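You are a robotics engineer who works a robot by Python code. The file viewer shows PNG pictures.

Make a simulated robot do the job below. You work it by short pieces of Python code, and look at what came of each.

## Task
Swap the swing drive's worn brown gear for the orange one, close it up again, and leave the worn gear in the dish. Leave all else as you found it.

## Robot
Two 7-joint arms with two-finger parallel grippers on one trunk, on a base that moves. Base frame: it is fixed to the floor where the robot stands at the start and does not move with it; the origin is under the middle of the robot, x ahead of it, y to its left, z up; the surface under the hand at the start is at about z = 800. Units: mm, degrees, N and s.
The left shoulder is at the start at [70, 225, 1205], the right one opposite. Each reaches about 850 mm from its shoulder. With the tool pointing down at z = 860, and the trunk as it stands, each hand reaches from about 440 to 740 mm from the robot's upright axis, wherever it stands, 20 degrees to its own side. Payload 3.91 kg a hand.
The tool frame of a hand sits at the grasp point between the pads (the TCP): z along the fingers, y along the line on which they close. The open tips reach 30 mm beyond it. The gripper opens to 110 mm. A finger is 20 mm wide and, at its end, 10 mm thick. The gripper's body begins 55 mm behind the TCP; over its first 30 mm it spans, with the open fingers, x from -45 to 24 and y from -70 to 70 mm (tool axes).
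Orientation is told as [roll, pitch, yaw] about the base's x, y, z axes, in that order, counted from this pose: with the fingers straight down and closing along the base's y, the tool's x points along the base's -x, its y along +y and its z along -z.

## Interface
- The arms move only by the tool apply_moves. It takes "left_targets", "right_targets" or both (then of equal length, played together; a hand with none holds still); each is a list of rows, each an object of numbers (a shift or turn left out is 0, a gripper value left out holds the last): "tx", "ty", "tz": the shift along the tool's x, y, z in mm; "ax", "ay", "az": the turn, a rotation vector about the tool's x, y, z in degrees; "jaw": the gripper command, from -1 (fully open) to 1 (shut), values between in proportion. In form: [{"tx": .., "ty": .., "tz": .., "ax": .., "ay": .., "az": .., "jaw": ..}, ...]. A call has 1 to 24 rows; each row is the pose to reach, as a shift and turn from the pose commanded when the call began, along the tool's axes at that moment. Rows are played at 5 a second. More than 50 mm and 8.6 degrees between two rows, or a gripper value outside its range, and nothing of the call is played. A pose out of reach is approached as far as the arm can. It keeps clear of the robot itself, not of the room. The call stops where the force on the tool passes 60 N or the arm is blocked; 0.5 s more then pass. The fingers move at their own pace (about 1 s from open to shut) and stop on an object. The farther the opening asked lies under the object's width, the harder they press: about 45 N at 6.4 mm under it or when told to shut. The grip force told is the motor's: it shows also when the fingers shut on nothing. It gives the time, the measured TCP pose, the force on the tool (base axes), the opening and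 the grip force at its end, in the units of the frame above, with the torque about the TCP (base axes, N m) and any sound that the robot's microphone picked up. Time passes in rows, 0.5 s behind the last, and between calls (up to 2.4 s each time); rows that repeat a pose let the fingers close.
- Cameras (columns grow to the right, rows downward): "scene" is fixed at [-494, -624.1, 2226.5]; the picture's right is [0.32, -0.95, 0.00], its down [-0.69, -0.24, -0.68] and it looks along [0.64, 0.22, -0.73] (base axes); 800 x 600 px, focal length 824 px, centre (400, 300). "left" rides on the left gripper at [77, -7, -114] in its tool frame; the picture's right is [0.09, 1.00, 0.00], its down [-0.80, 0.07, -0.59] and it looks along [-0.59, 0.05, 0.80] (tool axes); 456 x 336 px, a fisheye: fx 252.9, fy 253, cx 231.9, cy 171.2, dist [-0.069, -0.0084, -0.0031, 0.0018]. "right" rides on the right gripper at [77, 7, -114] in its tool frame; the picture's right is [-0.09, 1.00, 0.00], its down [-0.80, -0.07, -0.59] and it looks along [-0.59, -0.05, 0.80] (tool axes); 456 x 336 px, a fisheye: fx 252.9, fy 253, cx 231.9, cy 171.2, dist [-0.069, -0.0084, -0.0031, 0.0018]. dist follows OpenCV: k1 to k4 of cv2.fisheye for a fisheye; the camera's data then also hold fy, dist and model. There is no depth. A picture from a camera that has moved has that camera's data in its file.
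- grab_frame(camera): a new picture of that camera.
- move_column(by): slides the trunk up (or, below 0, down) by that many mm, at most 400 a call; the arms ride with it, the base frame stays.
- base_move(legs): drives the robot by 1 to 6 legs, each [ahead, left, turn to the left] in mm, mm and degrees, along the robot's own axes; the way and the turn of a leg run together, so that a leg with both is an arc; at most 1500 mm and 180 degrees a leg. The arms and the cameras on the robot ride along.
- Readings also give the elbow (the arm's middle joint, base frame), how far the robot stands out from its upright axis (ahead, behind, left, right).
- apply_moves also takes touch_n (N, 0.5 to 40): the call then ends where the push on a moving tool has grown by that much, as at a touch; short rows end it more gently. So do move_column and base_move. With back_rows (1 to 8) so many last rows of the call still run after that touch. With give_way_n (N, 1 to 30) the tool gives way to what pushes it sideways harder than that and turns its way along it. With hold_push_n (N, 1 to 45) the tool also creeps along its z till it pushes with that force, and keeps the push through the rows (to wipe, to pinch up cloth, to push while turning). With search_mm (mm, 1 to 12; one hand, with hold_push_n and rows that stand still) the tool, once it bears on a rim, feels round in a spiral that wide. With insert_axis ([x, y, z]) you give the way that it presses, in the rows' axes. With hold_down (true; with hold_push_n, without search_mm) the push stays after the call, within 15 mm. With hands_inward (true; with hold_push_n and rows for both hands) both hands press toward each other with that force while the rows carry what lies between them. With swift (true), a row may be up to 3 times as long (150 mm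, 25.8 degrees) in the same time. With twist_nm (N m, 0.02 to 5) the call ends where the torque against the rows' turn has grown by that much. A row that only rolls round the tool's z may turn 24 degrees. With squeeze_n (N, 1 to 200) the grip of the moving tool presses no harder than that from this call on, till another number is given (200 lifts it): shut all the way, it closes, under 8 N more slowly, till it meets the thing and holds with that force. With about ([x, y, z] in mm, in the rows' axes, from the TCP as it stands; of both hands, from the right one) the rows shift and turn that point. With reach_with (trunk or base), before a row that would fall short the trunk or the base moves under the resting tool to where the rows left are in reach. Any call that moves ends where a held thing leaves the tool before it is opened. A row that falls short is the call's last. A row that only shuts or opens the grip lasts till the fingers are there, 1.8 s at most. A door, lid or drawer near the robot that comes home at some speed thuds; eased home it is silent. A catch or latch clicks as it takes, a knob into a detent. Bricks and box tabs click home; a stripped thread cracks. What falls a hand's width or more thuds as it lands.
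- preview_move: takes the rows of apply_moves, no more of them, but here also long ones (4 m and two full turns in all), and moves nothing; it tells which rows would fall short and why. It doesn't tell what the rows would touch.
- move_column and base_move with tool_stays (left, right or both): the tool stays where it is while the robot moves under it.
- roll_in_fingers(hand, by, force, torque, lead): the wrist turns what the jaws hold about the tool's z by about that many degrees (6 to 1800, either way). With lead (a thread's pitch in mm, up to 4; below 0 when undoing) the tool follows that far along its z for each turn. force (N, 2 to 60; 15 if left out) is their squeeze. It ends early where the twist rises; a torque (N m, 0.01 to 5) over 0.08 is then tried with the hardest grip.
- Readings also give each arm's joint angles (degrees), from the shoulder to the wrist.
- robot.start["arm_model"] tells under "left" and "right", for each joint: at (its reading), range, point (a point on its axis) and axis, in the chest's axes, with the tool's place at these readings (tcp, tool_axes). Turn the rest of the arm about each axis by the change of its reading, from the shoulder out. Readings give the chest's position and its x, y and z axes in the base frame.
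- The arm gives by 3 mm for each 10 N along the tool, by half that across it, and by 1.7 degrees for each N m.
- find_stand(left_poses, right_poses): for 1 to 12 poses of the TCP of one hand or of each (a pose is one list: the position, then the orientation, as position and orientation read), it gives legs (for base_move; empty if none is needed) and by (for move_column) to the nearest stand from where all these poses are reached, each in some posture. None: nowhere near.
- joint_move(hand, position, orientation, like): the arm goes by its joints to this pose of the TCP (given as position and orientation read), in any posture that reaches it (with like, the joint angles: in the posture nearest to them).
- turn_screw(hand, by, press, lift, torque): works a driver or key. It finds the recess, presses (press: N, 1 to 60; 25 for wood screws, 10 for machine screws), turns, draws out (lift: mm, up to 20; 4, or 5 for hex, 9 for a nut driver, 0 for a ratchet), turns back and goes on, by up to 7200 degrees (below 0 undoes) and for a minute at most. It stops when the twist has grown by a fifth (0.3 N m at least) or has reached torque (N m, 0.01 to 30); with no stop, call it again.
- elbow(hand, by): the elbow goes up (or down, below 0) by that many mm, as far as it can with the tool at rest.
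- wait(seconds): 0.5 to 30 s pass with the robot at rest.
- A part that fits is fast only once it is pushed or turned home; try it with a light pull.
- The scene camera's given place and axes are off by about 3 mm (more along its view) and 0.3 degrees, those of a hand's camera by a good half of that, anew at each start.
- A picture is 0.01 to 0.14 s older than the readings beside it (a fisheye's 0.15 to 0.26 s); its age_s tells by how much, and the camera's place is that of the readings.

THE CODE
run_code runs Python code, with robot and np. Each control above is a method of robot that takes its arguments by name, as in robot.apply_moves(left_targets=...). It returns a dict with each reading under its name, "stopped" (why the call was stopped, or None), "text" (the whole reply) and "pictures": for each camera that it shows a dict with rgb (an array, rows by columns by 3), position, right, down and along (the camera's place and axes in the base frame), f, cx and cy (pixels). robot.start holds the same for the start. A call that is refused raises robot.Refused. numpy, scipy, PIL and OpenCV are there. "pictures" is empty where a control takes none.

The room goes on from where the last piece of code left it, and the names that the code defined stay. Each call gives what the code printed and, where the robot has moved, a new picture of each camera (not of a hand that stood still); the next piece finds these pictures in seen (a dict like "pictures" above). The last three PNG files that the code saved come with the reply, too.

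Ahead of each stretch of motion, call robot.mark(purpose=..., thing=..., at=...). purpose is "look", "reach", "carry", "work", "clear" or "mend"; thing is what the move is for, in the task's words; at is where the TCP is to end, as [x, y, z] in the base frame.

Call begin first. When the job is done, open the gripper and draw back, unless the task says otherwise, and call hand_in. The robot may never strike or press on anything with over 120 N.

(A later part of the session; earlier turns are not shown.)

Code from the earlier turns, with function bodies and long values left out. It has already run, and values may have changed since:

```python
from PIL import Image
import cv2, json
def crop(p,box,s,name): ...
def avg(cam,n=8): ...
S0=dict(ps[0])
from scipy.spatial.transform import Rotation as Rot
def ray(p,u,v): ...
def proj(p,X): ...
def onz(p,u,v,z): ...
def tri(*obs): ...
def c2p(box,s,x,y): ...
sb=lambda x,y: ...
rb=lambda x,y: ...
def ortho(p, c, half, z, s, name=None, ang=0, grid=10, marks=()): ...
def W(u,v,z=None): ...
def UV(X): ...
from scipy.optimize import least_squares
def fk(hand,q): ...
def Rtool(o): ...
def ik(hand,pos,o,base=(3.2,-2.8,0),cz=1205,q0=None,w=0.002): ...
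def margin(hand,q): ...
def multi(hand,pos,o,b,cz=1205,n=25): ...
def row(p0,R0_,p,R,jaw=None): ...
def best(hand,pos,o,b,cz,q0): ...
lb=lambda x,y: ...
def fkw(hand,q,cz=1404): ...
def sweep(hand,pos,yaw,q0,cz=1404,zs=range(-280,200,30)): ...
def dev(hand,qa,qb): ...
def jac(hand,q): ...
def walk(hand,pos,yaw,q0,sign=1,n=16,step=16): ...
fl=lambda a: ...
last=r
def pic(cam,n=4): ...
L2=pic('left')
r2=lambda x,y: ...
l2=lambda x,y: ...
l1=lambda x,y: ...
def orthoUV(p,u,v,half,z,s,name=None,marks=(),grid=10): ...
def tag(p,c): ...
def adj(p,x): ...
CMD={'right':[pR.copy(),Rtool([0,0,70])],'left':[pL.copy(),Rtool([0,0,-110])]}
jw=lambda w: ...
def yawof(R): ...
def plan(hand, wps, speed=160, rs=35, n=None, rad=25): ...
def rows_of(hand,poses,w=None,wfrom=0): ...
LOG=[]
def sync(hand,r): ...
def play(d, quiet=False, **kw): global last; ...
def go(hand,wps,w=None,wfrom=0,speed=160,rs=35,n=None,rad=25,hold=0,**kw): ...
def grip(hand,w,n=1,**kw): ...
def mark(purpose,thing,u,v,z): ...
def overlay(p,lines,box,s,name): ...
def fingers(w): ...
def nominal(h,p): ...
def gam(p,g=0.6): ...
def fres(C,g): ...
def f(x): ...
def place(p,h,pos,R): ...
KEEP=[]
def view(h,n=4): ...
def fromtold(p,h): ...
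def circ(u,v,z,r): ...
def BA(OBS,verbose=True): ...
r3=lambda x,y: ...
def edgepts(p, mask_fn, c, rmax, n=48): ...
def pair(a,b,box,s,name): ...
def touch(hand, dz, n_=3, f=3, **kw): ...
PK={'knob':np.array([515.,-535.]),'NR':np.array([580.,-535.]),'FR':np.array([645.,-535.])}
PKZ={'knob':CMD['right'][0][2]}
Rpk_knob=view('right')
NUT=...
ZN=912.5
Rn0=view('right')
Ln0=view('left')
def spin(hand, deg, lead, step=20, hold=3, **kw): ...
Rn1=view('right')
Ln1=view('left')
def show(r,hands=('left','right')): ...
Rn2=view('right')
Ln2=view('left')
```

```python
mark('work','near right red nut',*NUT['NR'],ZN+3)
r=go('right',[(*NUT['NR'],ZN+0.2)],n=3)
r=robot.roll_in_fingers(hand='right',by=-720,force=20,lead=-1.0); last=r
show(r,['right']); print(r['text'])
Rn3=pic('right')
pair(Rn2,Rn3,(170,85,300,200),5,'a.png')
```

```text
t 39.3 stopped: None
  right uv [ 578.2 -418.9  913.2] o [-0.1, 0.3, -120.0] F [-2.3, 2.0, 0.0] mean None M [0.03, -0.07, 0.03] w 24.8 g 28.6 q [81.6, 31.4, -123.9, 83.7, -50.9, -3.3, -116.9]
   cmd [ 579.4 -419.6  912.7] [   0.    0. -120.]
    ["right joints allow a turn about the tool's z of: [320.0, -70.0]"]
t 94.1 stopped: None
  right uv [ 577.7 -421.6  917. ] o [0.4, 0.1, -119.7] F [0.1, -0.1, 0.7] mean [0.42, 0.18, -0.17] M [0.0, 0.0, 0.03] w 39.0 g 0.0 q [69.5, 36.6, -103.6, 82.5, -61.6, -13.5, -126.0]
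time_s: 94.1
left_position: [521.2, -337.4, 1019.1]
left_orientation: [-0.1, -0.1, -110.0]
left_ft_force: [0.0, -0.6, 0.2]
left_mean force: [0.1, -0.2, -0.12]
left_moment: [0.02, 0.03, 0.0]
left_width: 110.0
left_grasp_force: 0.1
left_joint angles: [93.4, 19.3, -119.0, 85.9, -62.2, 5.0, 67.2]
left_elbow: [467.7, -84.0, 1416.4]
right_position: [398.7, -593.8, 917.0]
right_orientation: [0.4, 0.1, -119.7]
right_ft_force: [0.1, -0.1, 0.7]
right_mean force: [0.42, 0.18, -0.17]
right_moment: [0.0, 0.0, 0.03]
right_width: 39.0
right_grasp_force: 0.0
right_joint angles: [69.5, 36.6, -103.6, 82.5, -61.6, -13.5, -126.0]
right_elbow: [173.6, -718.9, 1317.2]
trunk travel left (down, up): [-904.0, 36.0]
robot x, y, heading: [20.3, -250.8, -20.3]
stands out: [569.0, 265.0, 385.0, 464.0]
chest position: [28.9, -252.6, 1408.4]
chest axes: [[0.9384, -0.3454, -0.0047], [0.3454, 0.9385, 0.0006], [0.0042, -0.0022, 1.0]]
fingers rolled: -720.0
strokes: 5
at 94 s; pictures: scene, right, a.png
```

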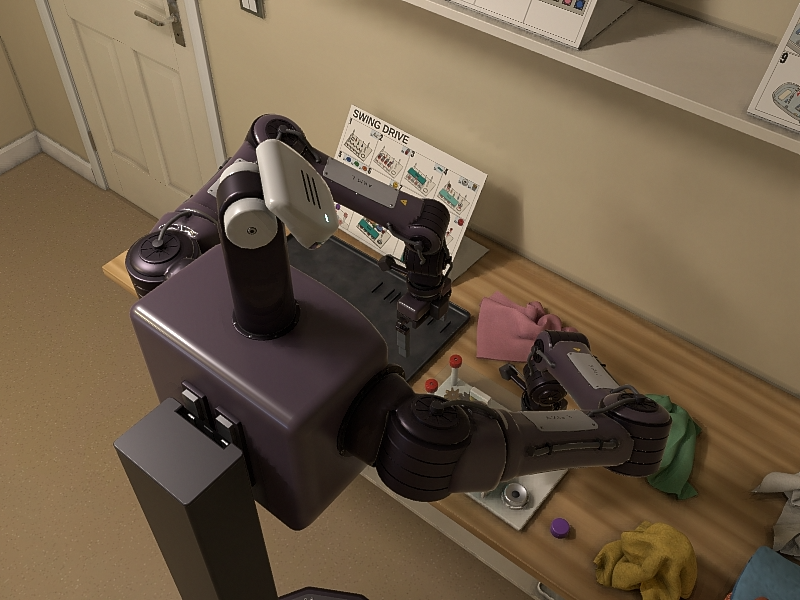

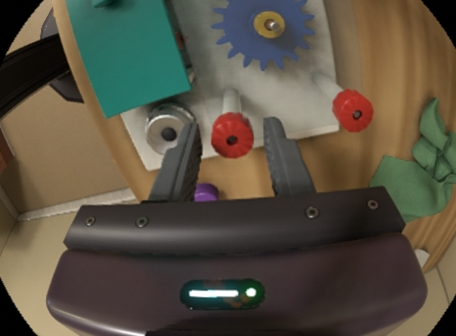

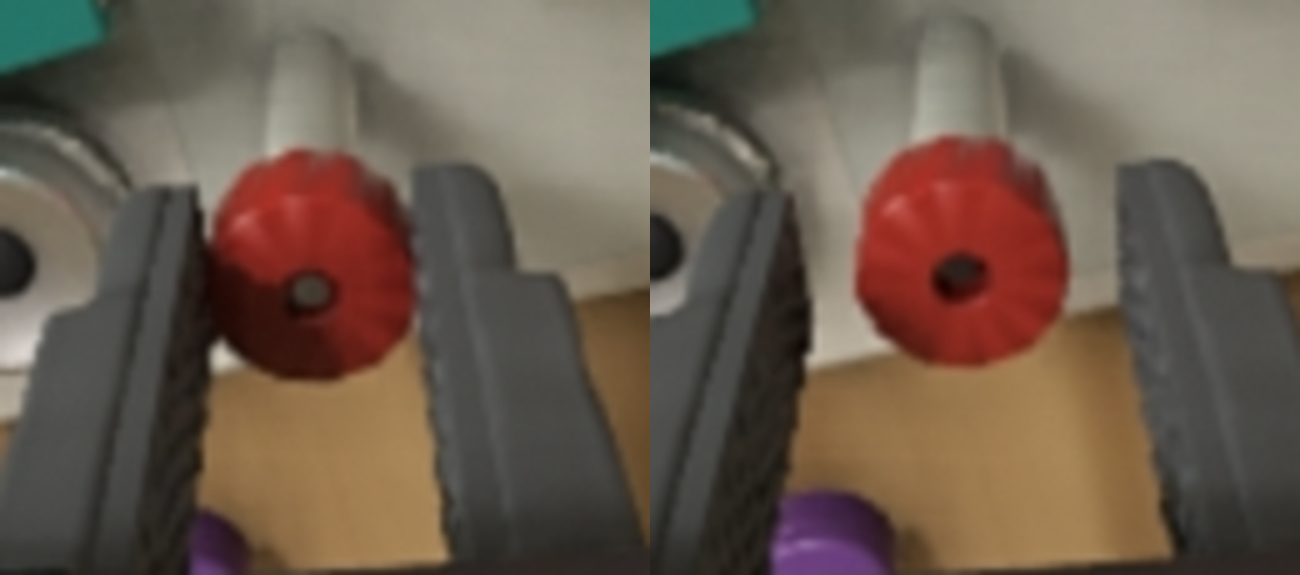

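```python
sync('right',last); Rn3=place(Rn3,'right',*CMD['right']); KEEP.append(Rn3)
pair(gam(Rn1,.5),gam(Rn3,.5),(218,127,246,155),22,'a.png')
Ln3=view('left')
def shift(a,b,box):
    A=np.asarray(a['rgb'],np.float32).mean(2); Bq=np.asarray(b['rgb'],np.float32).mean(2)
    x0,y0,x1,y1=box; T=A[y0:y1,x0:x1]; M=np.array([[1,0,x0],[0,1,y0]],np.float32)
    res=cv2.matchTemplate(Bq[max(0,y0-15):y1+15,max(0,x0-15):x1+15],T,cv2.TM_CCOEFF_NORMED); _,_,_,loc=cv2.minMaxLoc(res)
    M[0,2]=max(0,x0-15)+loc[0]; M[1,2]=max(0,y0-15)+loc[1]
    try: cc,M=cv2.findTransformECC(T,Bq,M,cv2.MOTION_TRANSLATION,(3,100,1e-6),None,1)
    except cv2.error: cc=-1
    return np.round([M[0,2]-x0,M[1,2]-y0,cc],2).tolist()
print('left cam NL',shift(L2,Ln3,(190,108,220,140)),'FL',shift(L2,Ln3,(265,115,295,147)),'tray',shift(L2,Ln3,(112,25,150,52)),'tray2',shift(L2,Ln3,(370,55,402,82)))
for n,b in [('FR',(335,95,378,138)),('blue',(250,10,290,45)),('nut',(215,115,250,160)),('teal',(95,100,125,125)),('cloth',(405,150,450,215))]: print(n,shift(Rn1,Rn3,b))
pair(Rn1,Rn3,(100,0,400,210),2.5,'b.png')
```

```text
left cam NL [-0.12, 0.36, 0.99] FL [-0.3, 0.87, 1.0] tray [-0.0, -0.19, 1.0] tray2 [0.01, -0.24, 1.0]
FR [-1.62, -2.75, 0.98]
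blue [0.65, -1.94, 0.97]
nut [0.04, -3.1, 0.88]
teal [0.11, -3.87, 0.98]
cloth [-0.69, -3.5, 0.99]
at 94 s; pictures: a.png, b.png
```

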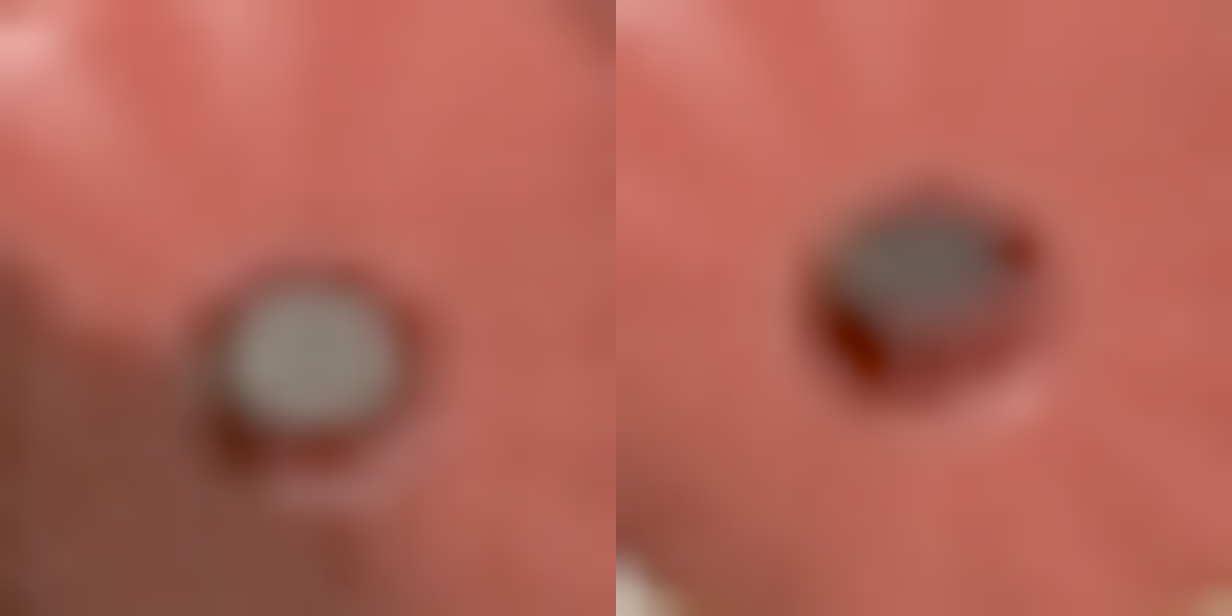

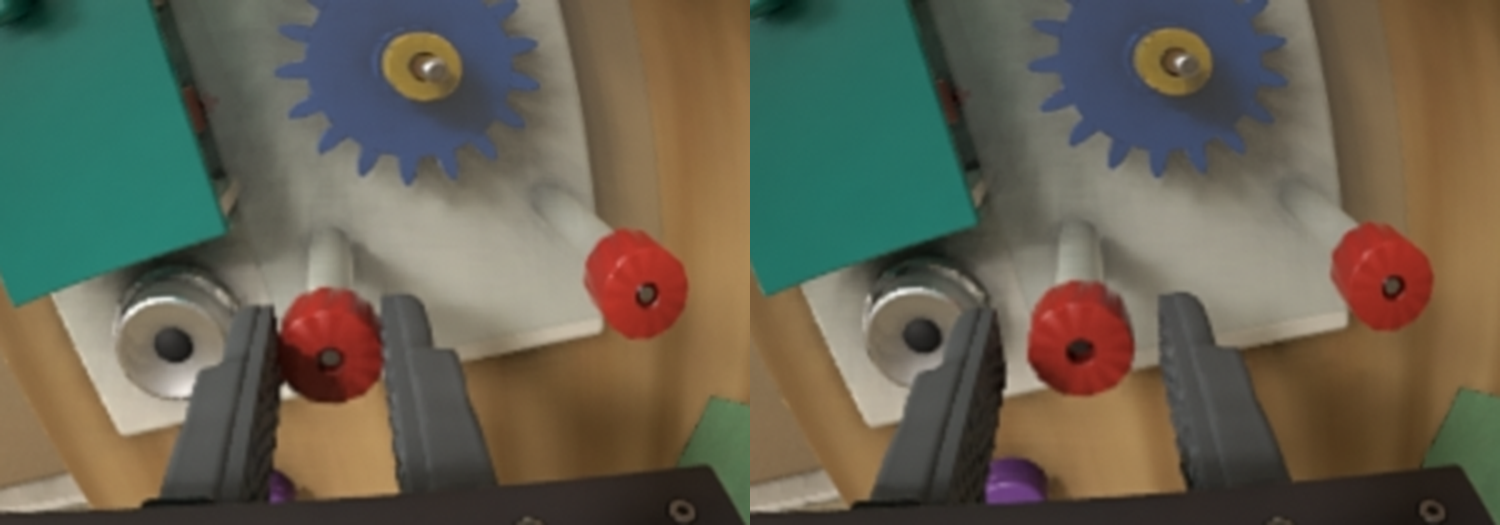

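```python
print(robot.preview_move(right_targets=[dict(az=-50)])['text'], robot.preview_move(right_targets=[dict(az=150),dict(az=290)])['text'])
```

```text
every row is in reach every row is in reach
at 94 s; pictures: scene
```

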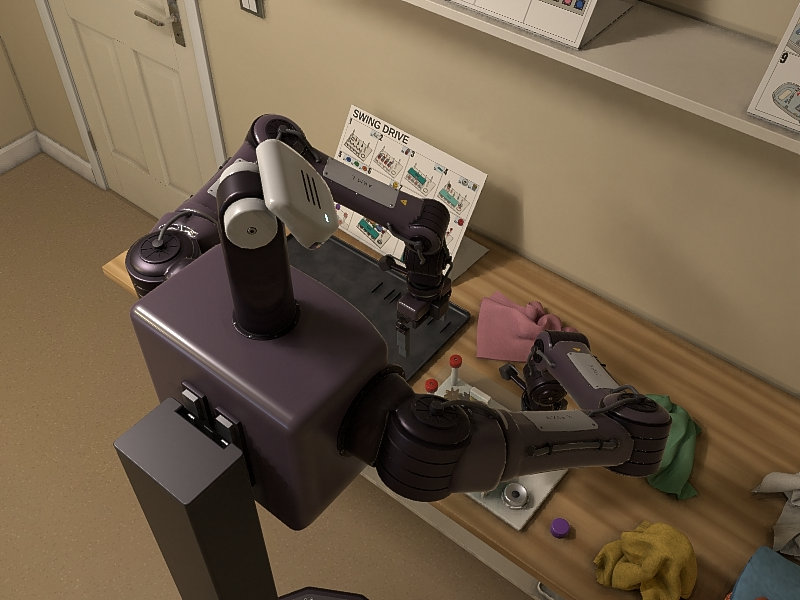

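```python
def track(a,b,uv,uvb=None,h=9,sr=14):
    A=np.asarray(a['rgb'],np.float32); Bq=np.asarray(b['rgb'],np.float32)
    if uvb is None: uvb=uv
    T=cv2.getRectSubPix(A,(2*h+1,2*h+1),(float(uv[0]),float(uv[1]))); Sx=cv2.getRectSubPix(Bq,(2*(h+sr)+1,)*2,(float(uvb[0]),float(uvb[1])))
    k=5; T=cv2.resize(T,None,fx=k,fy=k,interpolation=cv2.INTER_CUBIC); Sx=cv2.resize(Sx,None,fx=k,fy=k,interpolation=cv2.INTER_CUBIC)
    m=cv2.matchTemplate(Sx,T,cv2.TM_CCOEFF_NORMED); _,c,_,(x,y)=cv2.minMaxLoc(m)
    dx=dy=0
    if 0<x<m.shape[1]-1: dx=.5*(m[y,x-1]-m[y,x+1])/(m[y,x-1]-2*m[y,x]+m[y,x+1])
    if 0<y<m.shape[0]-1: dy=.5*(m[y-1,x]-m[y+1,x])/(m[y-1,x]-2*m[y,x]+m[y+1,x])
    return np.array(uvb)+(np.array([x+dx,y+dy])/k-sr),c
def reloc(ref,cur,h,feats,rot=(.1,.1,.3),verbose=True):
    # feats: (u,v,z) pixels in ref with their heights; returns the pose of cur's tool in ref's frame
    X=[onz(ref,*f) for f in feats]; ob=[track(ref,cur,f[:2],proj(cur,x)) for f,x in zip(feats,X)]
    def pose(x): return cur['tp']+x[:3],Rot.from_rotvec(np.radians(x[3:])).as_matrix()@cur['tR']
    def f(x):
        q=place(cur,h,*pose(x)); return np.r_[np.concatenate([(proj(q,Xi)-o[0])/.25 for Xi,o in zip(X,ob) if o[1]>.8]),x[:3]/3,x[3:]/np.array(rot)]
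    s=least_squares(f,np.zeros(6),loss='soft_l1')
    if verbose: print('reloc d',UV(s.x[:3]).round(2).tolist(),s.x[3:].round(2).tolist(),'res',np.round(s.fun[:-6]*.25,1),'cc',[round(o[1],2) for o in ob])
    return pose(s.x)
ref=place(Rn1,'right',W(579.4,-419.6,912.3),Rtool([0,0,-120])); cur=place(Rn3,'right',Rn3['tp'],Rtool([0,0,-120]))
pp,RR=reloc(ref,cur,'right',[(358,117,892.5),(268,26,873),(169,137,826),(107,119,848),(149,173,812),(340,130,812),(210,28,848),(262,72,848),(314,18,848)])
print(UV(pp),yawof(RR))
```

```text
reloc d [1.22, 0.57, -1.66] [-0.16, -0.09, 0.64] res [-0.1 -0.  -0.2 -0.1  0.3  0.  -0.1 -0.1  0.2  0.  -0.   0.5 -0.1 -0.  -0.   0.1  0.2 -0.1] cc [0.98, 0.97, 0.99, 1.0, 0.99, 0.99, 0.98, 1.0, 1.0]
[ 579.  -421.1  915.3] [   0.2   -0.1 -119.4]
at 94 s; pictures: none, as the robot has not moved
```

```python
CMD['right']=[pp,Rtool([0.2,0,-119.6])]
def turnrows(p0,R0_,y0,p1,y1,step=23):
    n=int(np.ceil(abs(y1-y0)/step))+1; s=np.r_[0.5,np.arange(1.5,n-1,1.),n-1]/(n-1)
    tilt=Rot.from_matrix(R0_@Rtool([0,0,y0]).T).as_rotvec()
    return [(p0+(p1-p0)*t,Rot.from_rotvec(tilt*(1-t)).as_matrix()@Rtool([0,0,y0+(y1-y0)*t])) for t in s]
def near(y,ref): return y+360*np.round((ref-y)/360)
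def playrows(hand,poses,jaws,**kw):
    global last
    p0,R0_=CMD[hand]; rows=[row(p0,R0_,p,R,None if w is None else jw(w)) for (p,R),w in zip(poses,jaws)]
    r=robot.apply_moves(**{hand+'_targets':rows},**kw); last=r
    if r['stopped']: sync(hand,r)
    else: CMD[hand]=[np.array(poses[-1][0]),poses[-1][1]]
    return r
def heard(r): return [l for l in r['text'].split('\n') if l.startswith(('heard','stopped')) or 'short' in l]
def brief(r,h,tag_=''):
    print(tag_,'t',r['time_s'],UV(np.array(r[h+'_position'])),'yaw',r[h+'_orientation'][2],'F',r.get(h+'_mean force',r[h+'_ft_force']),'Mz',r[h+'_moment'][2],'w',r[h+'_width'],'g',r[h+'_grasp_force'],'J7',r[h+'_joint angles'][6],heard(r))
def regrip(hand,uv,z,yfrom,yto,isopen=False,sq=25):
    p0,R0_=CMD[hand]; ps=turnrows(p0,R0_,near(yawof(R0_)[2],yfrom),W(*uv,z),yto)
    pre=[] if isopen else [(p0,R0_)]
    return playrows(hand,pre+ps+[ps[-1]],[35]*(len(pre)+len(ps))+[0],squeeze_n=sq)
def undo_stroke(hand,uv,y0,y1,pitch=0.8,pull=1.3):
    p0,R0_=CMD[hand]; p1=p0+[0,0,pitch*(y1-y0)/360]; ps=turnrows(p0,R0_,y0,p1,y1)
    e=(p1+[0,0,pull],ps[-1][1]); ps[-1]=e
    return playrows(hand,ps+[e]*3,[None]*(len(ps)+3))
TURN={'NR':890.}
def undo(hand,name,y0,y1,ycur,isopen,nmax=6,first=False):
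    for k in range(nmax):
        z=ZN+0.8*TURN[name]/360
        if not first: r=regrip(hand,NUT[name],z,ycur,y0,isopen); 
        first=False
        if last['stopped']: brief(last,hand,'regrip'); return False
        r=undo_stroke(hand,NUT[name],y0,y1); TURN[name]+=y1-y0; brief(r,hand,'%s %d'%(name,TURN[name])); ycur=y1; isopen=False
        if r['stopped']: return False
        if r[hand+'_mean force'][2]>-1.2: return True
    return False
mark('work','near right red nut',*NUT['NR'],ZN+4)
ok=undo('right','NR',-20,265,240,True,nmax=2); print(ok)
Rn4=view('right'); crop(gam(Rn4,.7),(170,85,300,200),7,'a.png')
```

```text
NR 1175 t 102.3 [ 577.8 -420.6  915.7] yaw -94.6 F [-0.69, -4.15, -1.64] Mz -0.04 w 24.3 g 26.0 J7 -144.8 []
NR 1460 t 111.6 [ 578.2 -419.3  918.9] yaw -95.2 F [-0.57, -2.25, -0.37] Mz 0.0 w 25.2 g 26.5 J7 -144.7 []
True
at 112 s; pictures: scene, right, a.png
```

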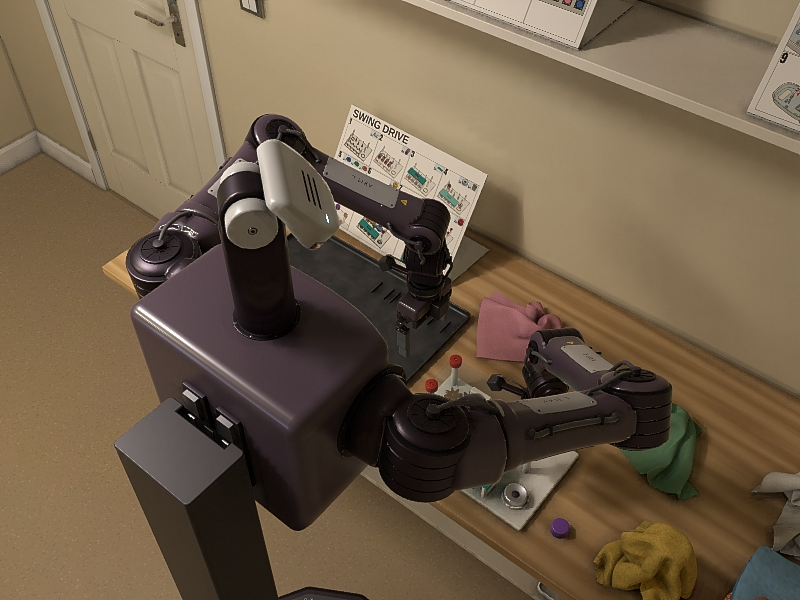

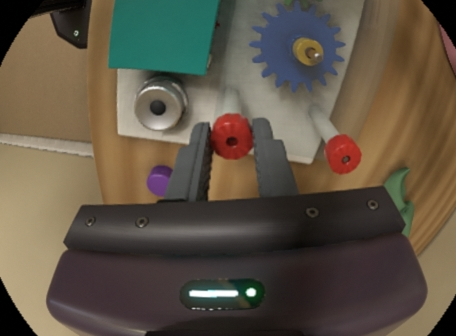

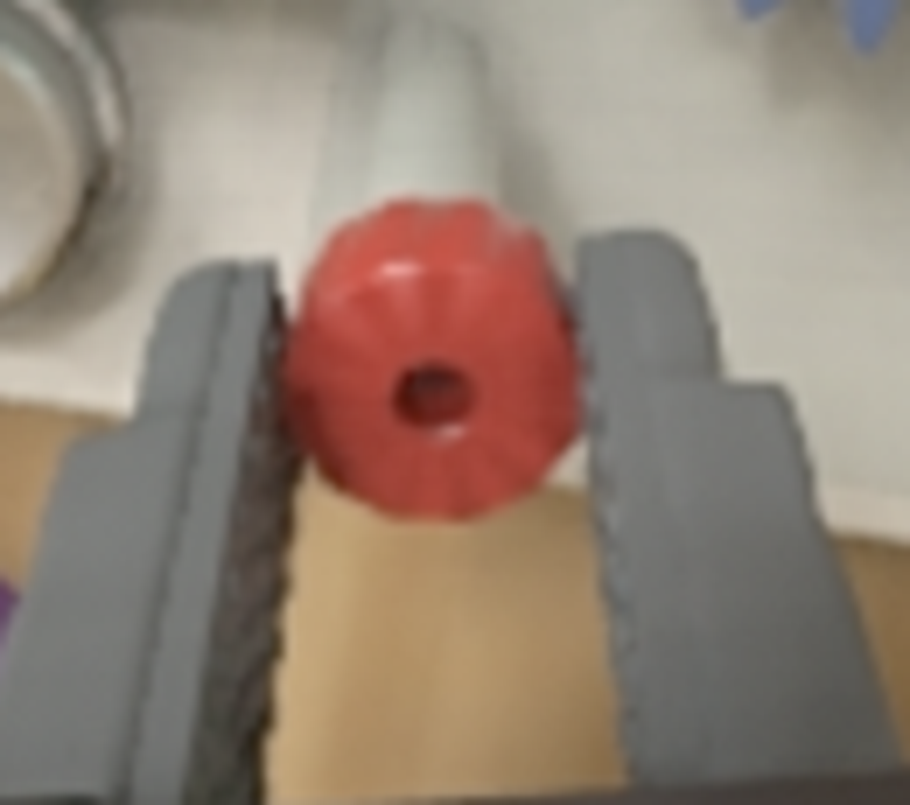

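```python
def lift(hand,dzs,f=5,**kw):
    p0,R=CMD[hand]; p0=p0.copy(); ps=[(p0+[0,0,d],R) for d in dzs]
    r=play({hand:(ps,None,0)},touch_n=f,**kw)
    if r['stopped']: CMD[hand]=[np.r_[p0[:2],r[hand+'_position'][2]],R]
    return r
mark('work','near right red nut',*NUT['NR'],ZN+20)
r=lift('right',[1,2,3.5,6,9,13,16],f=4)
Rn5=view('right'); crop(gam(Rn5,.7),(170,70,300,190),7,'a.png')
```

```text
t 113.5 stopped: None
  right uv [ 576.6 -417.8  933.9] o [0.2, 0.0, -95.3] F [0.1, 0.5, -0.3] mean None M [0.01, 0.0, -0.03] w 25.2 g 26.3 q [79.4, 35.1, -115.6, 86.3, -57.6, -7.0, -143.7]
   cmd [ 579.4 -419.6  933. ] [  0.   0. -95.]
    ["right joints allow a turn about the tool's z of: [330.0, -40.0]"]
at 113 s; pictures: scene, right, a.png
```

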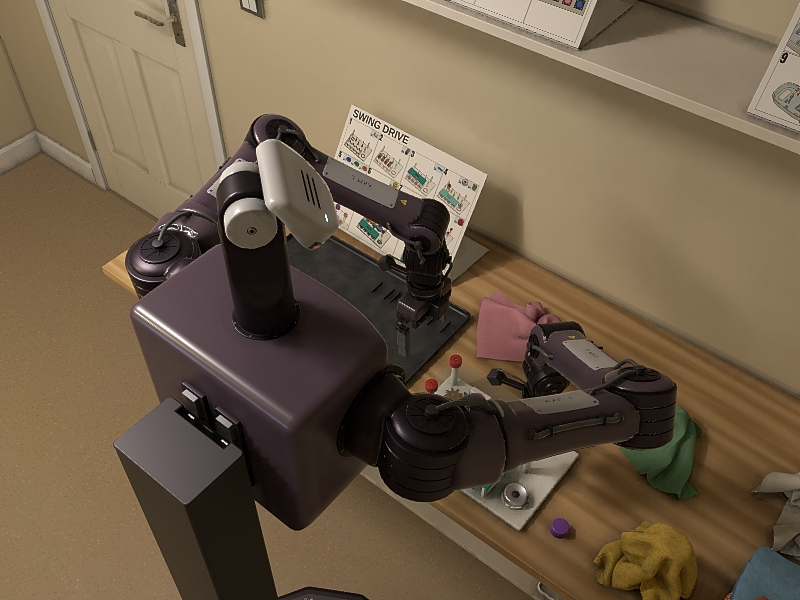

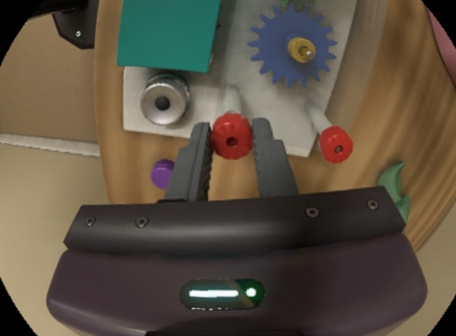

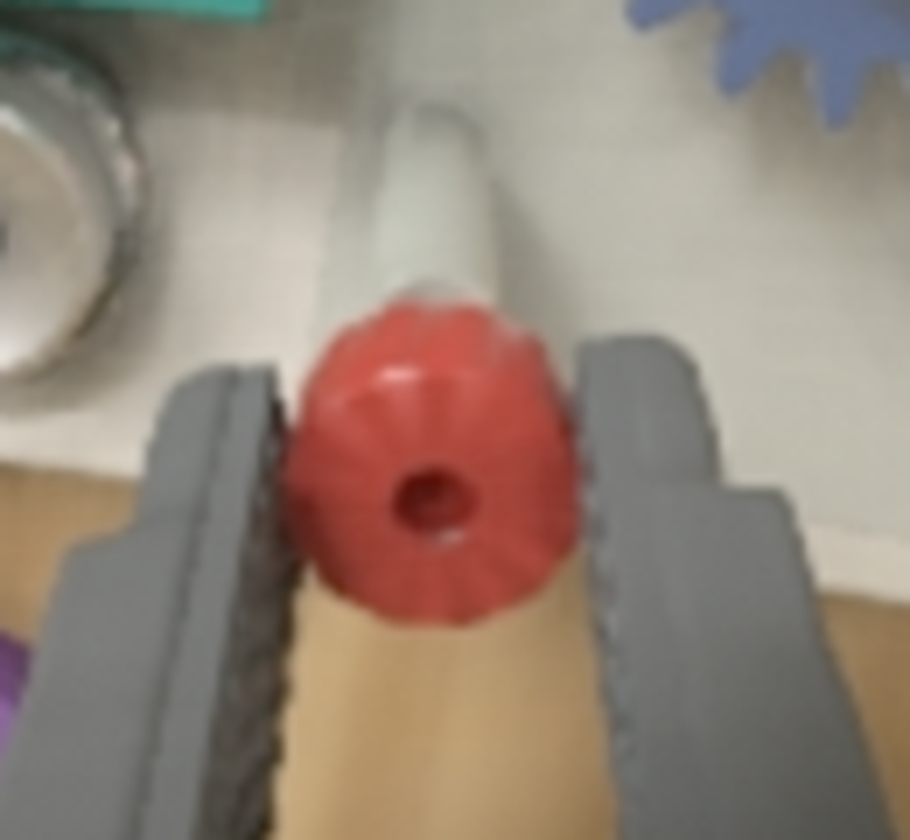

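```python
def gorel(hand,wps,yref,**kw):
    # yaws in wps are continuous values; yref is about the present continuous yaw
    y0=yawof(CMD[hand][1])[2]; off=y0-near(y0,yref)
    return go(hand,[tuple(w[:3])+((w[3]+off,) if len(w)>3 else ()) for w in wps],**kw)
mark('carry','near right red nut',*PK['NR'],833)
r=gorel('right',[(*NUT['NR'],955,250),(*PK['NR'],945,170),(*PK['NR'],842,120)],265,speed=170,rs=40,rad=25)
r=touch('right',14,n_=6,f=3)
PKZ['NR']=CMD['right'][0][2]; RPK={'NR':view('right'),'knob':Rpk_knob}
```

```text
t 118.7 stopped: None
  right uv [ 578.5 -535.6  842.7] o [-0.3, 0.0, 120.2] F [-0.2, -0.2, 1.1] mean None M [0.02, 0.01, 0.0] w 25.2 g 26.6 q [55.2, 43.2, -93.5, 66.6, -53.9, -12.1, -30.1]
   cmd [ 580. -535.  842.] [  0.   0. 120.]
    ["right joints allow a turn about the tool's z of: [360.0, -170.0]"]
t 120.4 stopped: stopped in row 6 (right hand): the force on the tool changed by as much as was asked; the commanded pose now lies on the row's line, as far along as the tool got
  right uv [ 579.6 -534.4  833. ] o [-0.4, 0.1, 120.2] F [-1.1, 0.5, 0.5] mean None M [0.0, 0.02, 0.04] w 25.2 g 26.8 q [54.5, 41.8, -93.7, 64.1, -52.9, -11.5, -31.1]
   cmd [ 579.6 -534.4  833. ] [ -0.4   0.1 120.2]
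    ["right joints allow a turn about the tool's z of: [360.0, -170.0]", "stopped in row 6 (right hand): the force on the tool changed by as much as was asked; the commanded pose now lies on the row's line, as far along as the tool got"]
at 120 s; pictures: scene, right
```

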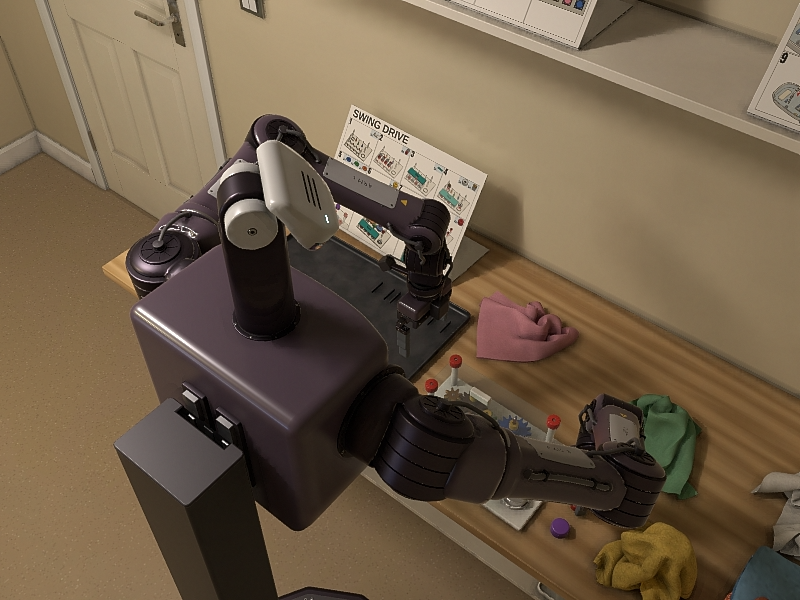

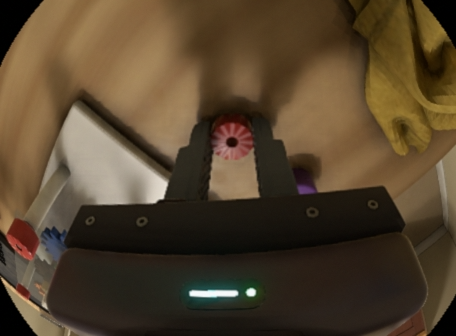

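```python
mark('clear','near right red nut',*PK['NR'],900)
r=grip('right',38,quiet=True)
mark('reach','far right red nut',*NUT['FR'],ZN)
r=gorel('right',[(*PK['NR'],950,85),(*NUT['FR'],955,-5),(*NUT['FR'],932,-20)],120,speed=170,rs=40,rad=30)
R6=view('right')
overlay(R6,[circ(*NUT['FR'],892.5,12.8),circ(*NUT['FR'],880,12.8),circ(*NUT['FR'],892.5,2.5),circ(*NUT['NR'],892.5,2.5),circ(619.2,-357,892.5,2.5)],(160,0,360,180),6,'a.png')
def resid(h,n=6):
    Ls=[l for l in LOG if l[1]==h][-n:]
    for l in Ls: print('  ',l[0],l[3]-l[2],l[4])
resid('right')
```

```text
t 125.9 stopped: None
  right uv [ 660.4 -419.1  933.1] o [-0.3, -0.4, -20.0] F [-0.2, 0.4, 0.2] mean None M [0.0, 0.02, 0.02] w 37.8 g 0.1 q [57.3, 25.3, -70.1, 56.1, -75.8, -26.9, 111.9]
   cmd [ 662.  -419.6  932. ] [  0.   0. -20.]
    ["right joints allow a turn about the tool's z of: [240.0, -320.0]"]
   39.3 [-1.2  0.7  0.5] [-0.1, 0.3, -120.0]
   113.5 [-2.8  1.8  0.9] [0.2, 0.0, -95.3]
   118.7 [-1.5 -0.6  0.7] [-0.3, 0.0, 120.2]
   120.4 [0. 0. 0.] [-0.4, 0.1, 120.2]
   121.1 [ 0.   0.8 -0.8] [-0.3, 0.1, 119.7]
   125.9 [-1.6  0.5  1.1] [-0.3, -0.4, -20.0]
at 126 s; pictures: scene, right, a.png
```

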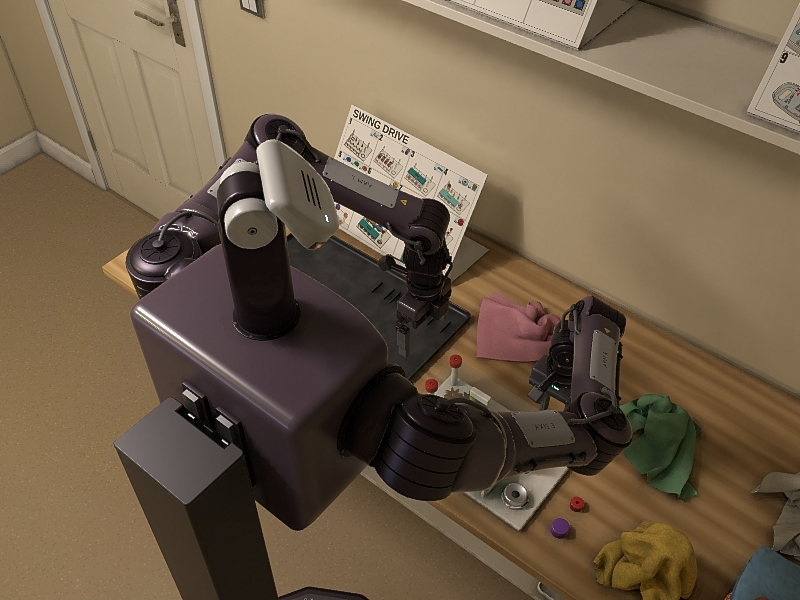

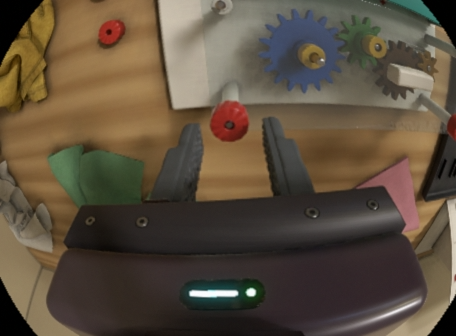

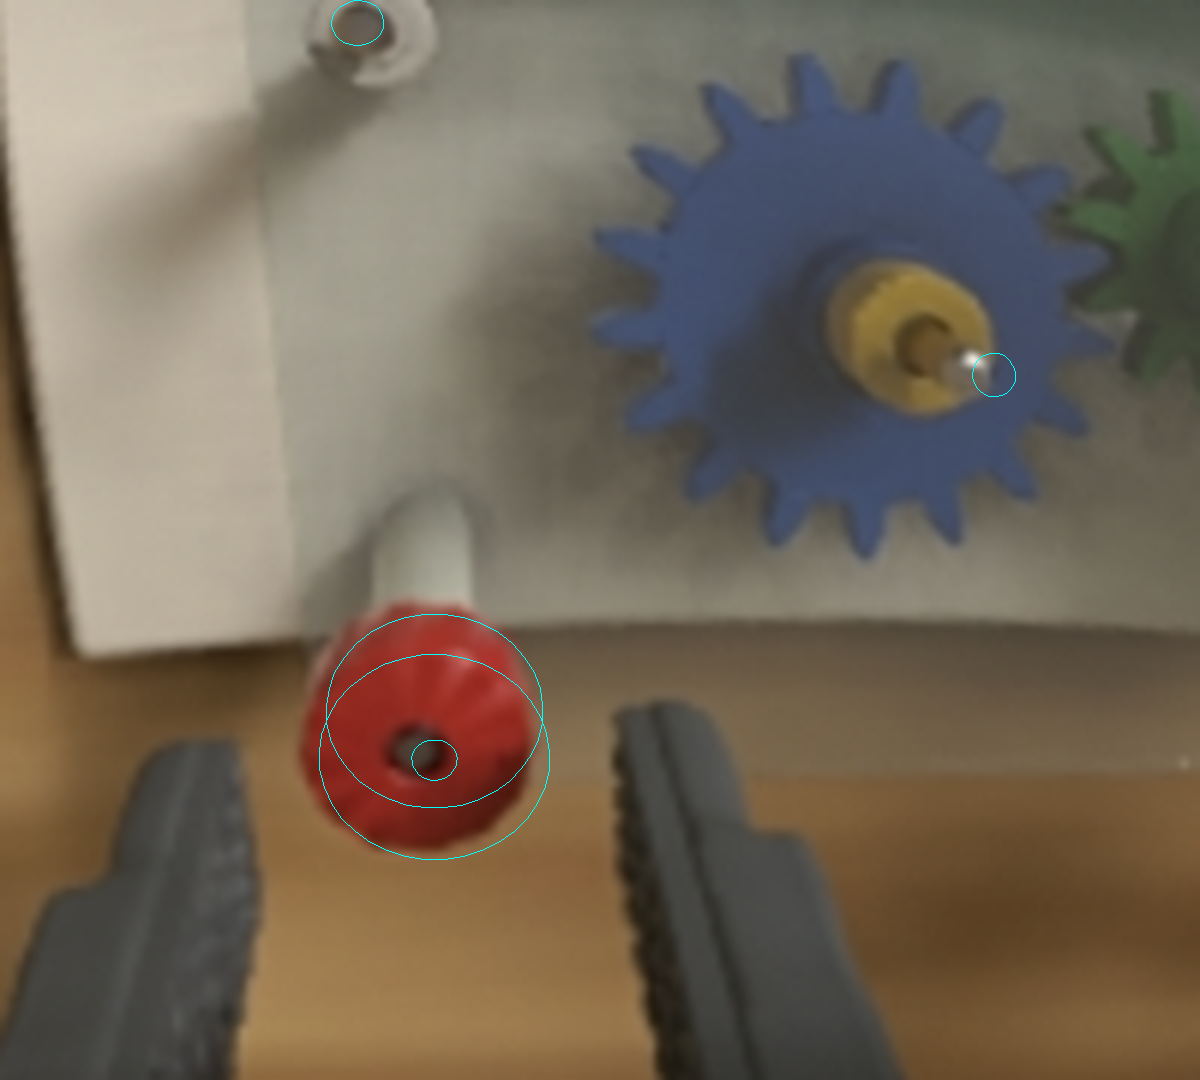

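```python
L6=view('left')
for n,b in [('NL',(190,108,220,140)),('FL',(265,115,295,147)),('gcol',(208,186,232,203)),('tray',(112,25,150,52)),('tray2',(370,55,402,82))]: print(n,shift(L2,L6,b))
r6=lambda x,y:c2p((160,0),6,x,y)
print('FR',UV(onz(R6,*r6(416,749),892.5)),'NR',UV(onz(R6,*r6(358,22),892.5)),'blue collar',UV(onz(R6,*r6(925,345),873.3)),[UV(onz(R6,*r6(968,370),z)) for z in (886,889,892)])
print('scene',[shift(S0,seen['scene'],b) for b in [(505,510,535,535),(560,440,585,465),(448,350,465,368),(480,335,520,365)]])
crop(gam(R6,.8),(290,5,456,150),7,'a.png')
```

```text
NL [-0.31, 0.46, 0.99]
FL [-0.36, 1.0, 0.99]
gcol [-0.69, 0.03, 0.99]
tray [-0.12, -0.12, 1.0]
tray2 [-0.05, -0.21, 1.0]
FR [ 660.4 -421.5  892.5] NR [ 579.3 -419.6  892.5] blue collar [ 619.8 -358.8  873.3] [array([ 620.1, -357.8,  886. ]), array([ 619.5, -358.8,  889. ]), array([ 618.9, -359.9,  892. ])]
scene [[-0.74, 1.11, 0.98], [-12.23, 17.77, 0.65], [0.86, -0.43, 0.69], [0.12, 0.07, 0.94]]
at 126 s; pictures: a.png
```

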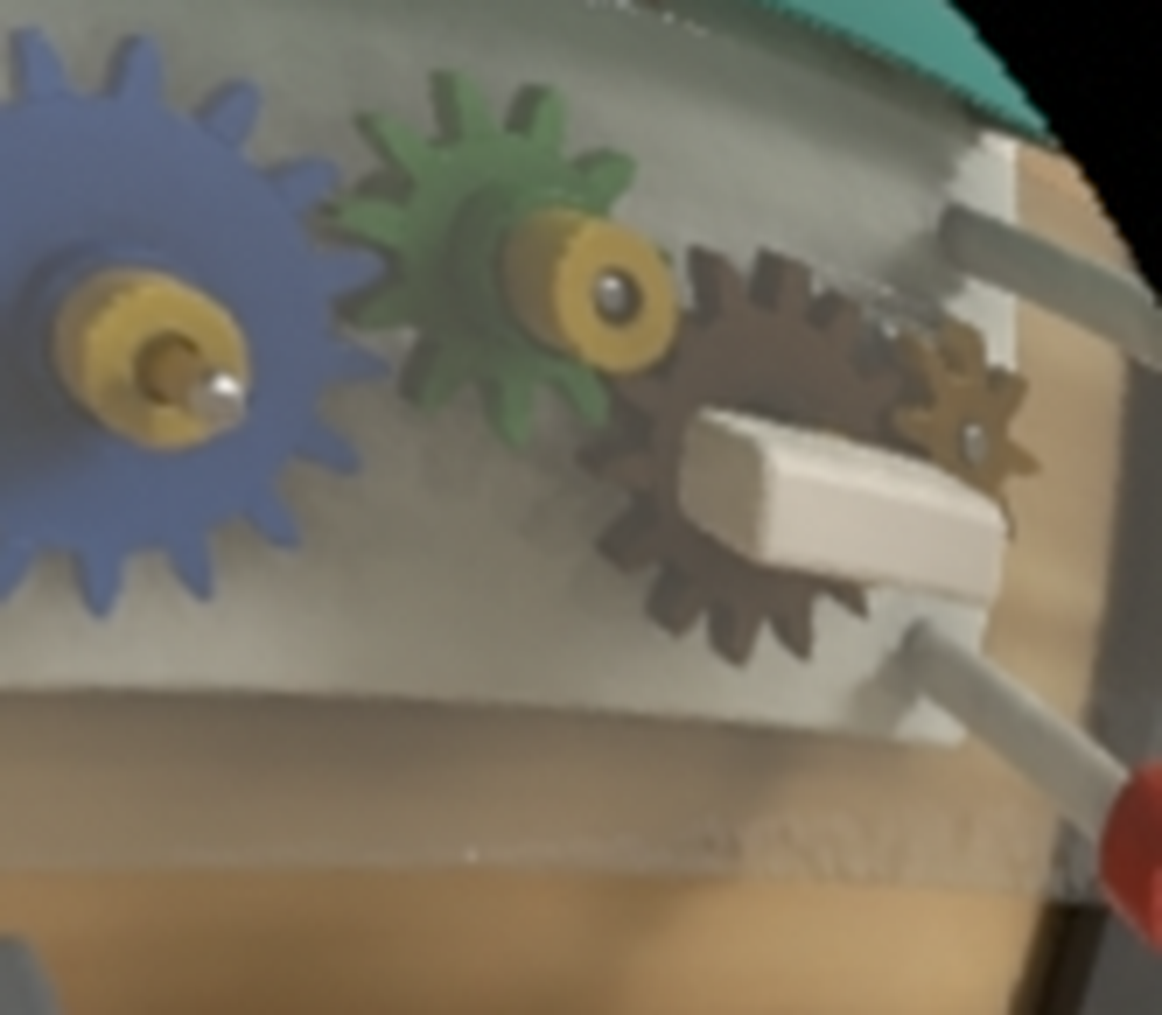

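```python
def undo(hand,name,y0,y1,nmax=7,z0=None,pitch=0.8,ycur=None):
    z0=ZN if z0 is None else z0
    for k in range(nmax):
        z=z0+pitch*TURN[name]/360
        if k or ycur is not None:
            r=regrip(hand,NUT[name],z,y1,y0)
            if r['stopped']: brief(r,hand,'regrip'); return False
        pull=2.0 if TURN[name]+(y1-y0)>800 else 0
        r=undo_stroke(hand,NUT[name],y0,y1,pitch,pull); TURN[name]+=y1-y0; brief(r,hand,'%s %d'%(name,TURN[name]))
        STK.setdefault(name,[]).append(view(hand,2))
        if r['stopped'] or np.hypot(*r[hand+'_mean force'][:2])>7: return False
        if pull and r[hand+'_mean force'][2]>-1.3: return True
    return False
STK={}
NUT['FR']=np.array([660.7,-421.4]); TURN['FR']=0
r=go('right',[(*NUT['FR'],ZN-0.5)],speed=50)
r=grip('right',0,n=2,squeeze_n=25); STK['FR']=[view('right')]
mark('work','far right red nut',*NUT['FR'],ZN+5)
ok=undo('right','FR',-20,265,z0=ZN-0.5); print(ok)
def strip(ps,box,s,name,g=.7):
    ims=[crop(gam(p,g),box,s,name) for p in ps]; o=Image.new('RGB',(sum(i.width for i in ims),ims[0].height))
    for k,i in enumerate(ims): o.paste(i,(k*i.width,0))
    o.save(name)
strip(STK['FR'],(207,108,257,168),5,'a.png')
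```

```text
t 127.0 stopped: None
  right uv [ 659.8 -420.6  912.5] o [-0.3, -0.2, -19.8] F [-0.1, 0.4, 0.1] mean None M [0.0, -0.03, 0.0] w 37.8 g 0.0 q [56.2, 24.0, -71.0, 52.5, -72.5, -26.5, 108.8]
   cmd [ 660.7 -421.4  912. ] [  0.   0. -20.]
    ["right joints allow a turn about the tool's z of: [220.0, -320.0]"]
t 128.4 stopped: None
  right uv [ 659.6 -421.2  912.4] o [0.1, -0.5, -20.3] F [0.9, -2.6, 0.8] mean [0.51, -0.69, 0.37] M [0.03, 0.04, 0.09] w 25.0 g 21.9 q [55.9, 24.4, -70.7, 53.1, -72.2, -26.5, 109.1]
   cmd [ 660.7 -421.4  912. ] [  0.   0. -20.]
    ["right joints allow a turn about the tool's z of: [220.0, -320.0]"]
FR 285 t 131.9 [ 659.7 -422.3  912.2] yaw -94.9 F [-0.7, -2.51, 0.0] Mz 0.02 w 25.0 g 21.3 J7 -145.0 []
FR 570 t 140.6 [ 659.2 -420.4  913.6] yaw -95.1 F [1.81, -0.34, 2.66] Mz 0.06 w 24.2 g 25.3 J7 -145.9 []
FR 855 t 149.4 [ 660.1 -420.8  915.2] yaw -94.7 F [2.26, -2.14, -3.41] Mz -0.01 w 23.2 g 23.7 J7 -146.2 []
FR 1140 t 158.5 [ 660.1 -420.9  914.8] yaw -95.1 F [1.2, -0.04, -6.09] Mz 0.03 w 24.7 g 26.3 J7 -147.1 []
FR 1425 t 167.3 [ 659.9 -420.1  915.4] yaw -95.0 F [1.42, -0.25, -3.66] Mz 0.01 w 24.5 g 26.3 J7 -148.3 []
FR 1710 t 176.2 [ 660.1 -419.5  919.1] yaw -94.9 F [-0.36, -1.46, -0.54] Mz 0.02 w 23.6 g 27.1 J7 -149.2 []
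True
at 176 s; pictures: scene, right, a.png
```

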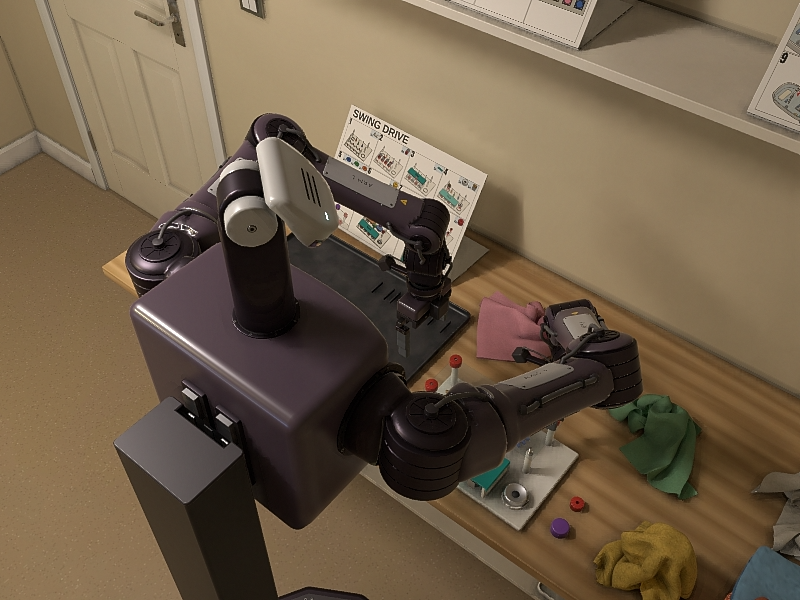

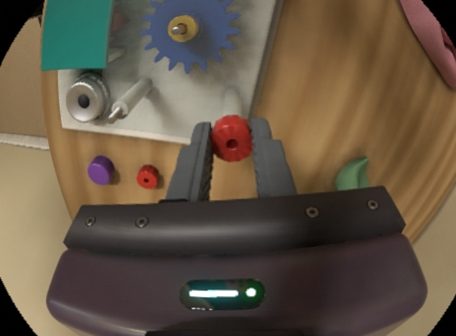

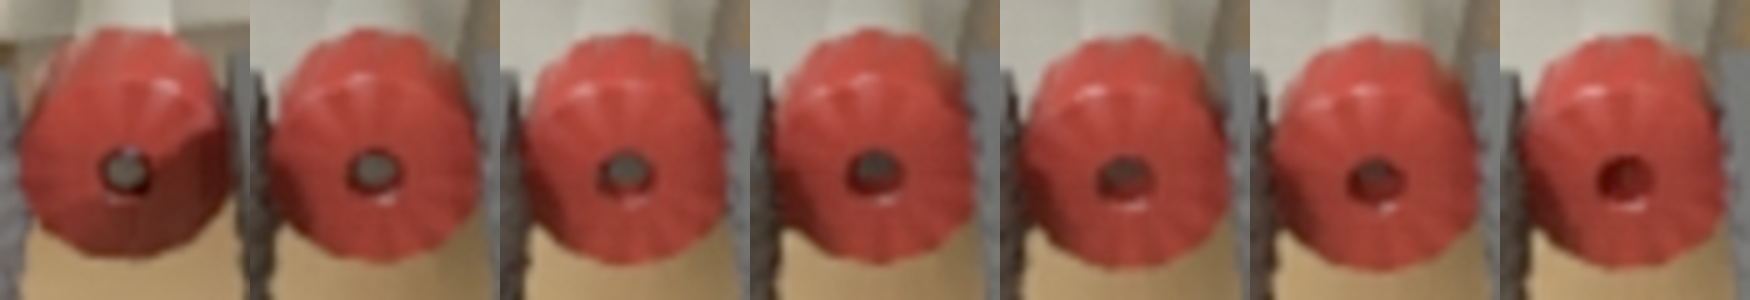

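```python
mark('carry','far right red nut',*PK['FR'],833)
r=lift('right',[1.5,4,8,12,15],f=4)
assert not r['stopped']
r=gorel('right',[(*NUT['FR'],955,250),(*PK['FR'],945,170),(*PK['FR'],841,120)],265,speed=170,rs=40,rad=25)
r=touch('right',14,n_=6,f=3)
PKZ['FR']=CMD['right'][0][2]; RPK['FR']=view('right'); print(PKZ)
```

```text
t 177.7 stopped: None
  right uv [ 660.3 -420.3  933.8] o [0.1, -0.1, -95.0] F [0.1, -0.5, -0.8] mean None M [-0.01, 0.0, -0.03] w 23.5 g 26.3 q [82.1, 22.4, -122.5, 64.3, -54.3, 7.4, -148.6]
   cmd [ 660.7 -421.4  932.8] [  0.   0. -95.]
    ["right joints allow a turn about the tool's z of: [360.0, -40.0]"]
t 182.9 stopped: None
  right uv [ 644.1 -534.9  842.1] o [-0.3, 0.6, 119.9] F [-0.1, -0.3, -0.1] mean None M [0.0, 0.01, -0.02] w 23.5 g 25.9 q [57.6, 29.9, -92.0, 43.0, -56.2, -6.0, -38.3]
   cmd [ 645. -535.  841.] [  0.   0. 120.]
    ["right joints allow a turn about the tool's z of: [360.0, -170.0]"]
t 184.7 stopped: stopped in row 6 (right hand): the force on the tool changed by as much as was asked; the commanded pose now lies on the row's line, as far along as the tool got
  right uv [ 645.2 -534.7  831.4] o [-0.3, 0.6, 119.9] F [-0.5, 0.1, -0.4] mean None M [0.01, 0.04, 0.01] w 23.5 g 26.2 q [56.9, 27.9, -92.5, 39.3, -55.1, -4.9, -39.5]
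   cmd [ 645.2 -534.7  831.4] [ -0.3   0.6 119.9]
    ["right joints allow a turn about the tool's z of: [360.0, -170.0]", "stopped in row 6 (right hand): the force on the tool changed by as much as was asked; the commanded pose now lies on the row's line, as far along as the tool got"]
{'knob': np.float64(833.0), 'NR': np.float64(833.0), 'FR': np.float64(831.4)}
at 185 s; pictures: scene, right
```

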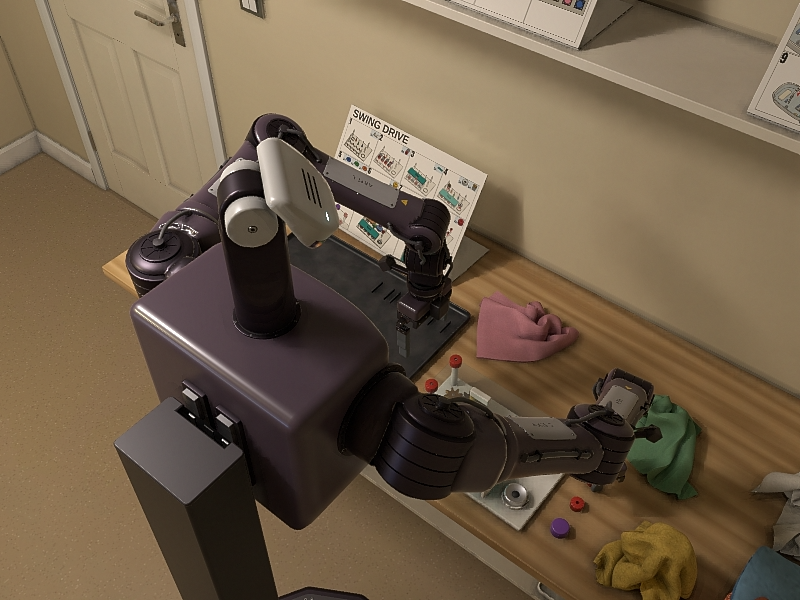

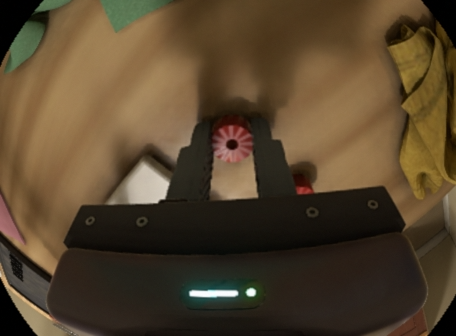

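```python
def planrel(hand,wps,yref,**kw):
    y0=yawof(CMD[hand][1])[2]; off=y0-near(y0,yref)
    return plan(hand,[tuple(w[:3])+((w[3]+off,) if len(w)>3 else ()) for w in wps],**kw)
mark('clear','far right red nut',620,-450,985)
r=grip('right',38,quiet=True)
NUT['NL']=np.array([580.3,-182.2]); NUT['FL']=np.array([662.3,-183.0])
mark('reach','near left red nut',*NUT['NL'],ZN)
a=planrel('right',[(*PK['FR'],965,105),(620,-450,985,70)],120,n=18,rad=40)
b=planrel('left',[(*NUT['NL'],975,-230),(*NUT['NL'],932,-265)],-110,n=24,rs=40,rad=30)
r=play({'right':(a,None,0),'left':(b,38,0)})
L7=view('left'); R7=view('right')
overlay(L7,[circ(*NUT['NL'],892.5,12.8),circ(*NUT['NL'],880,12.8),circ(*NUT['NL'],892.5,2.5),circ(*NUT['FL'],892.5,2.5)],(100,20,340,200),5,'a.png')
```

```text
t 192.0 stopped: None
  right uv [ 616.7 -449.3  986.1] o [-0.3, -0.1, 69.8] F [-0.7, 0.0, -0.1] mean None M [-0.02, 0.02, 0.0] w 38.0 g 0.0 q [69.2, 39.8, -88.4, 79.9, -74.8, -13.9, 38.0]
  left uv [ 582.5 -183.1  933.6] o [0.2, 0.2, 95.0] F [0.6, -1.1, 0.5] mean None M [0.0, 0.01, -0.02] w 38.7 g 0.0 q [85.8, 7.2, -128.7, 77.0, -50.6, 4.0, -82.1]
   cmd [ 620. -450.  985.] [ 0.  0. 70.]
   cmd [ 580.3 -182.2  932. ] [ 0.  0. 95.]
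    ["left joints allow a turn about the tool's z of: [100.0, -280.0]", "right joints allow a turn about the tool's z of: [140.0, -230.0]"]
at 192 s; pictures: scene, right, left, a.png
```

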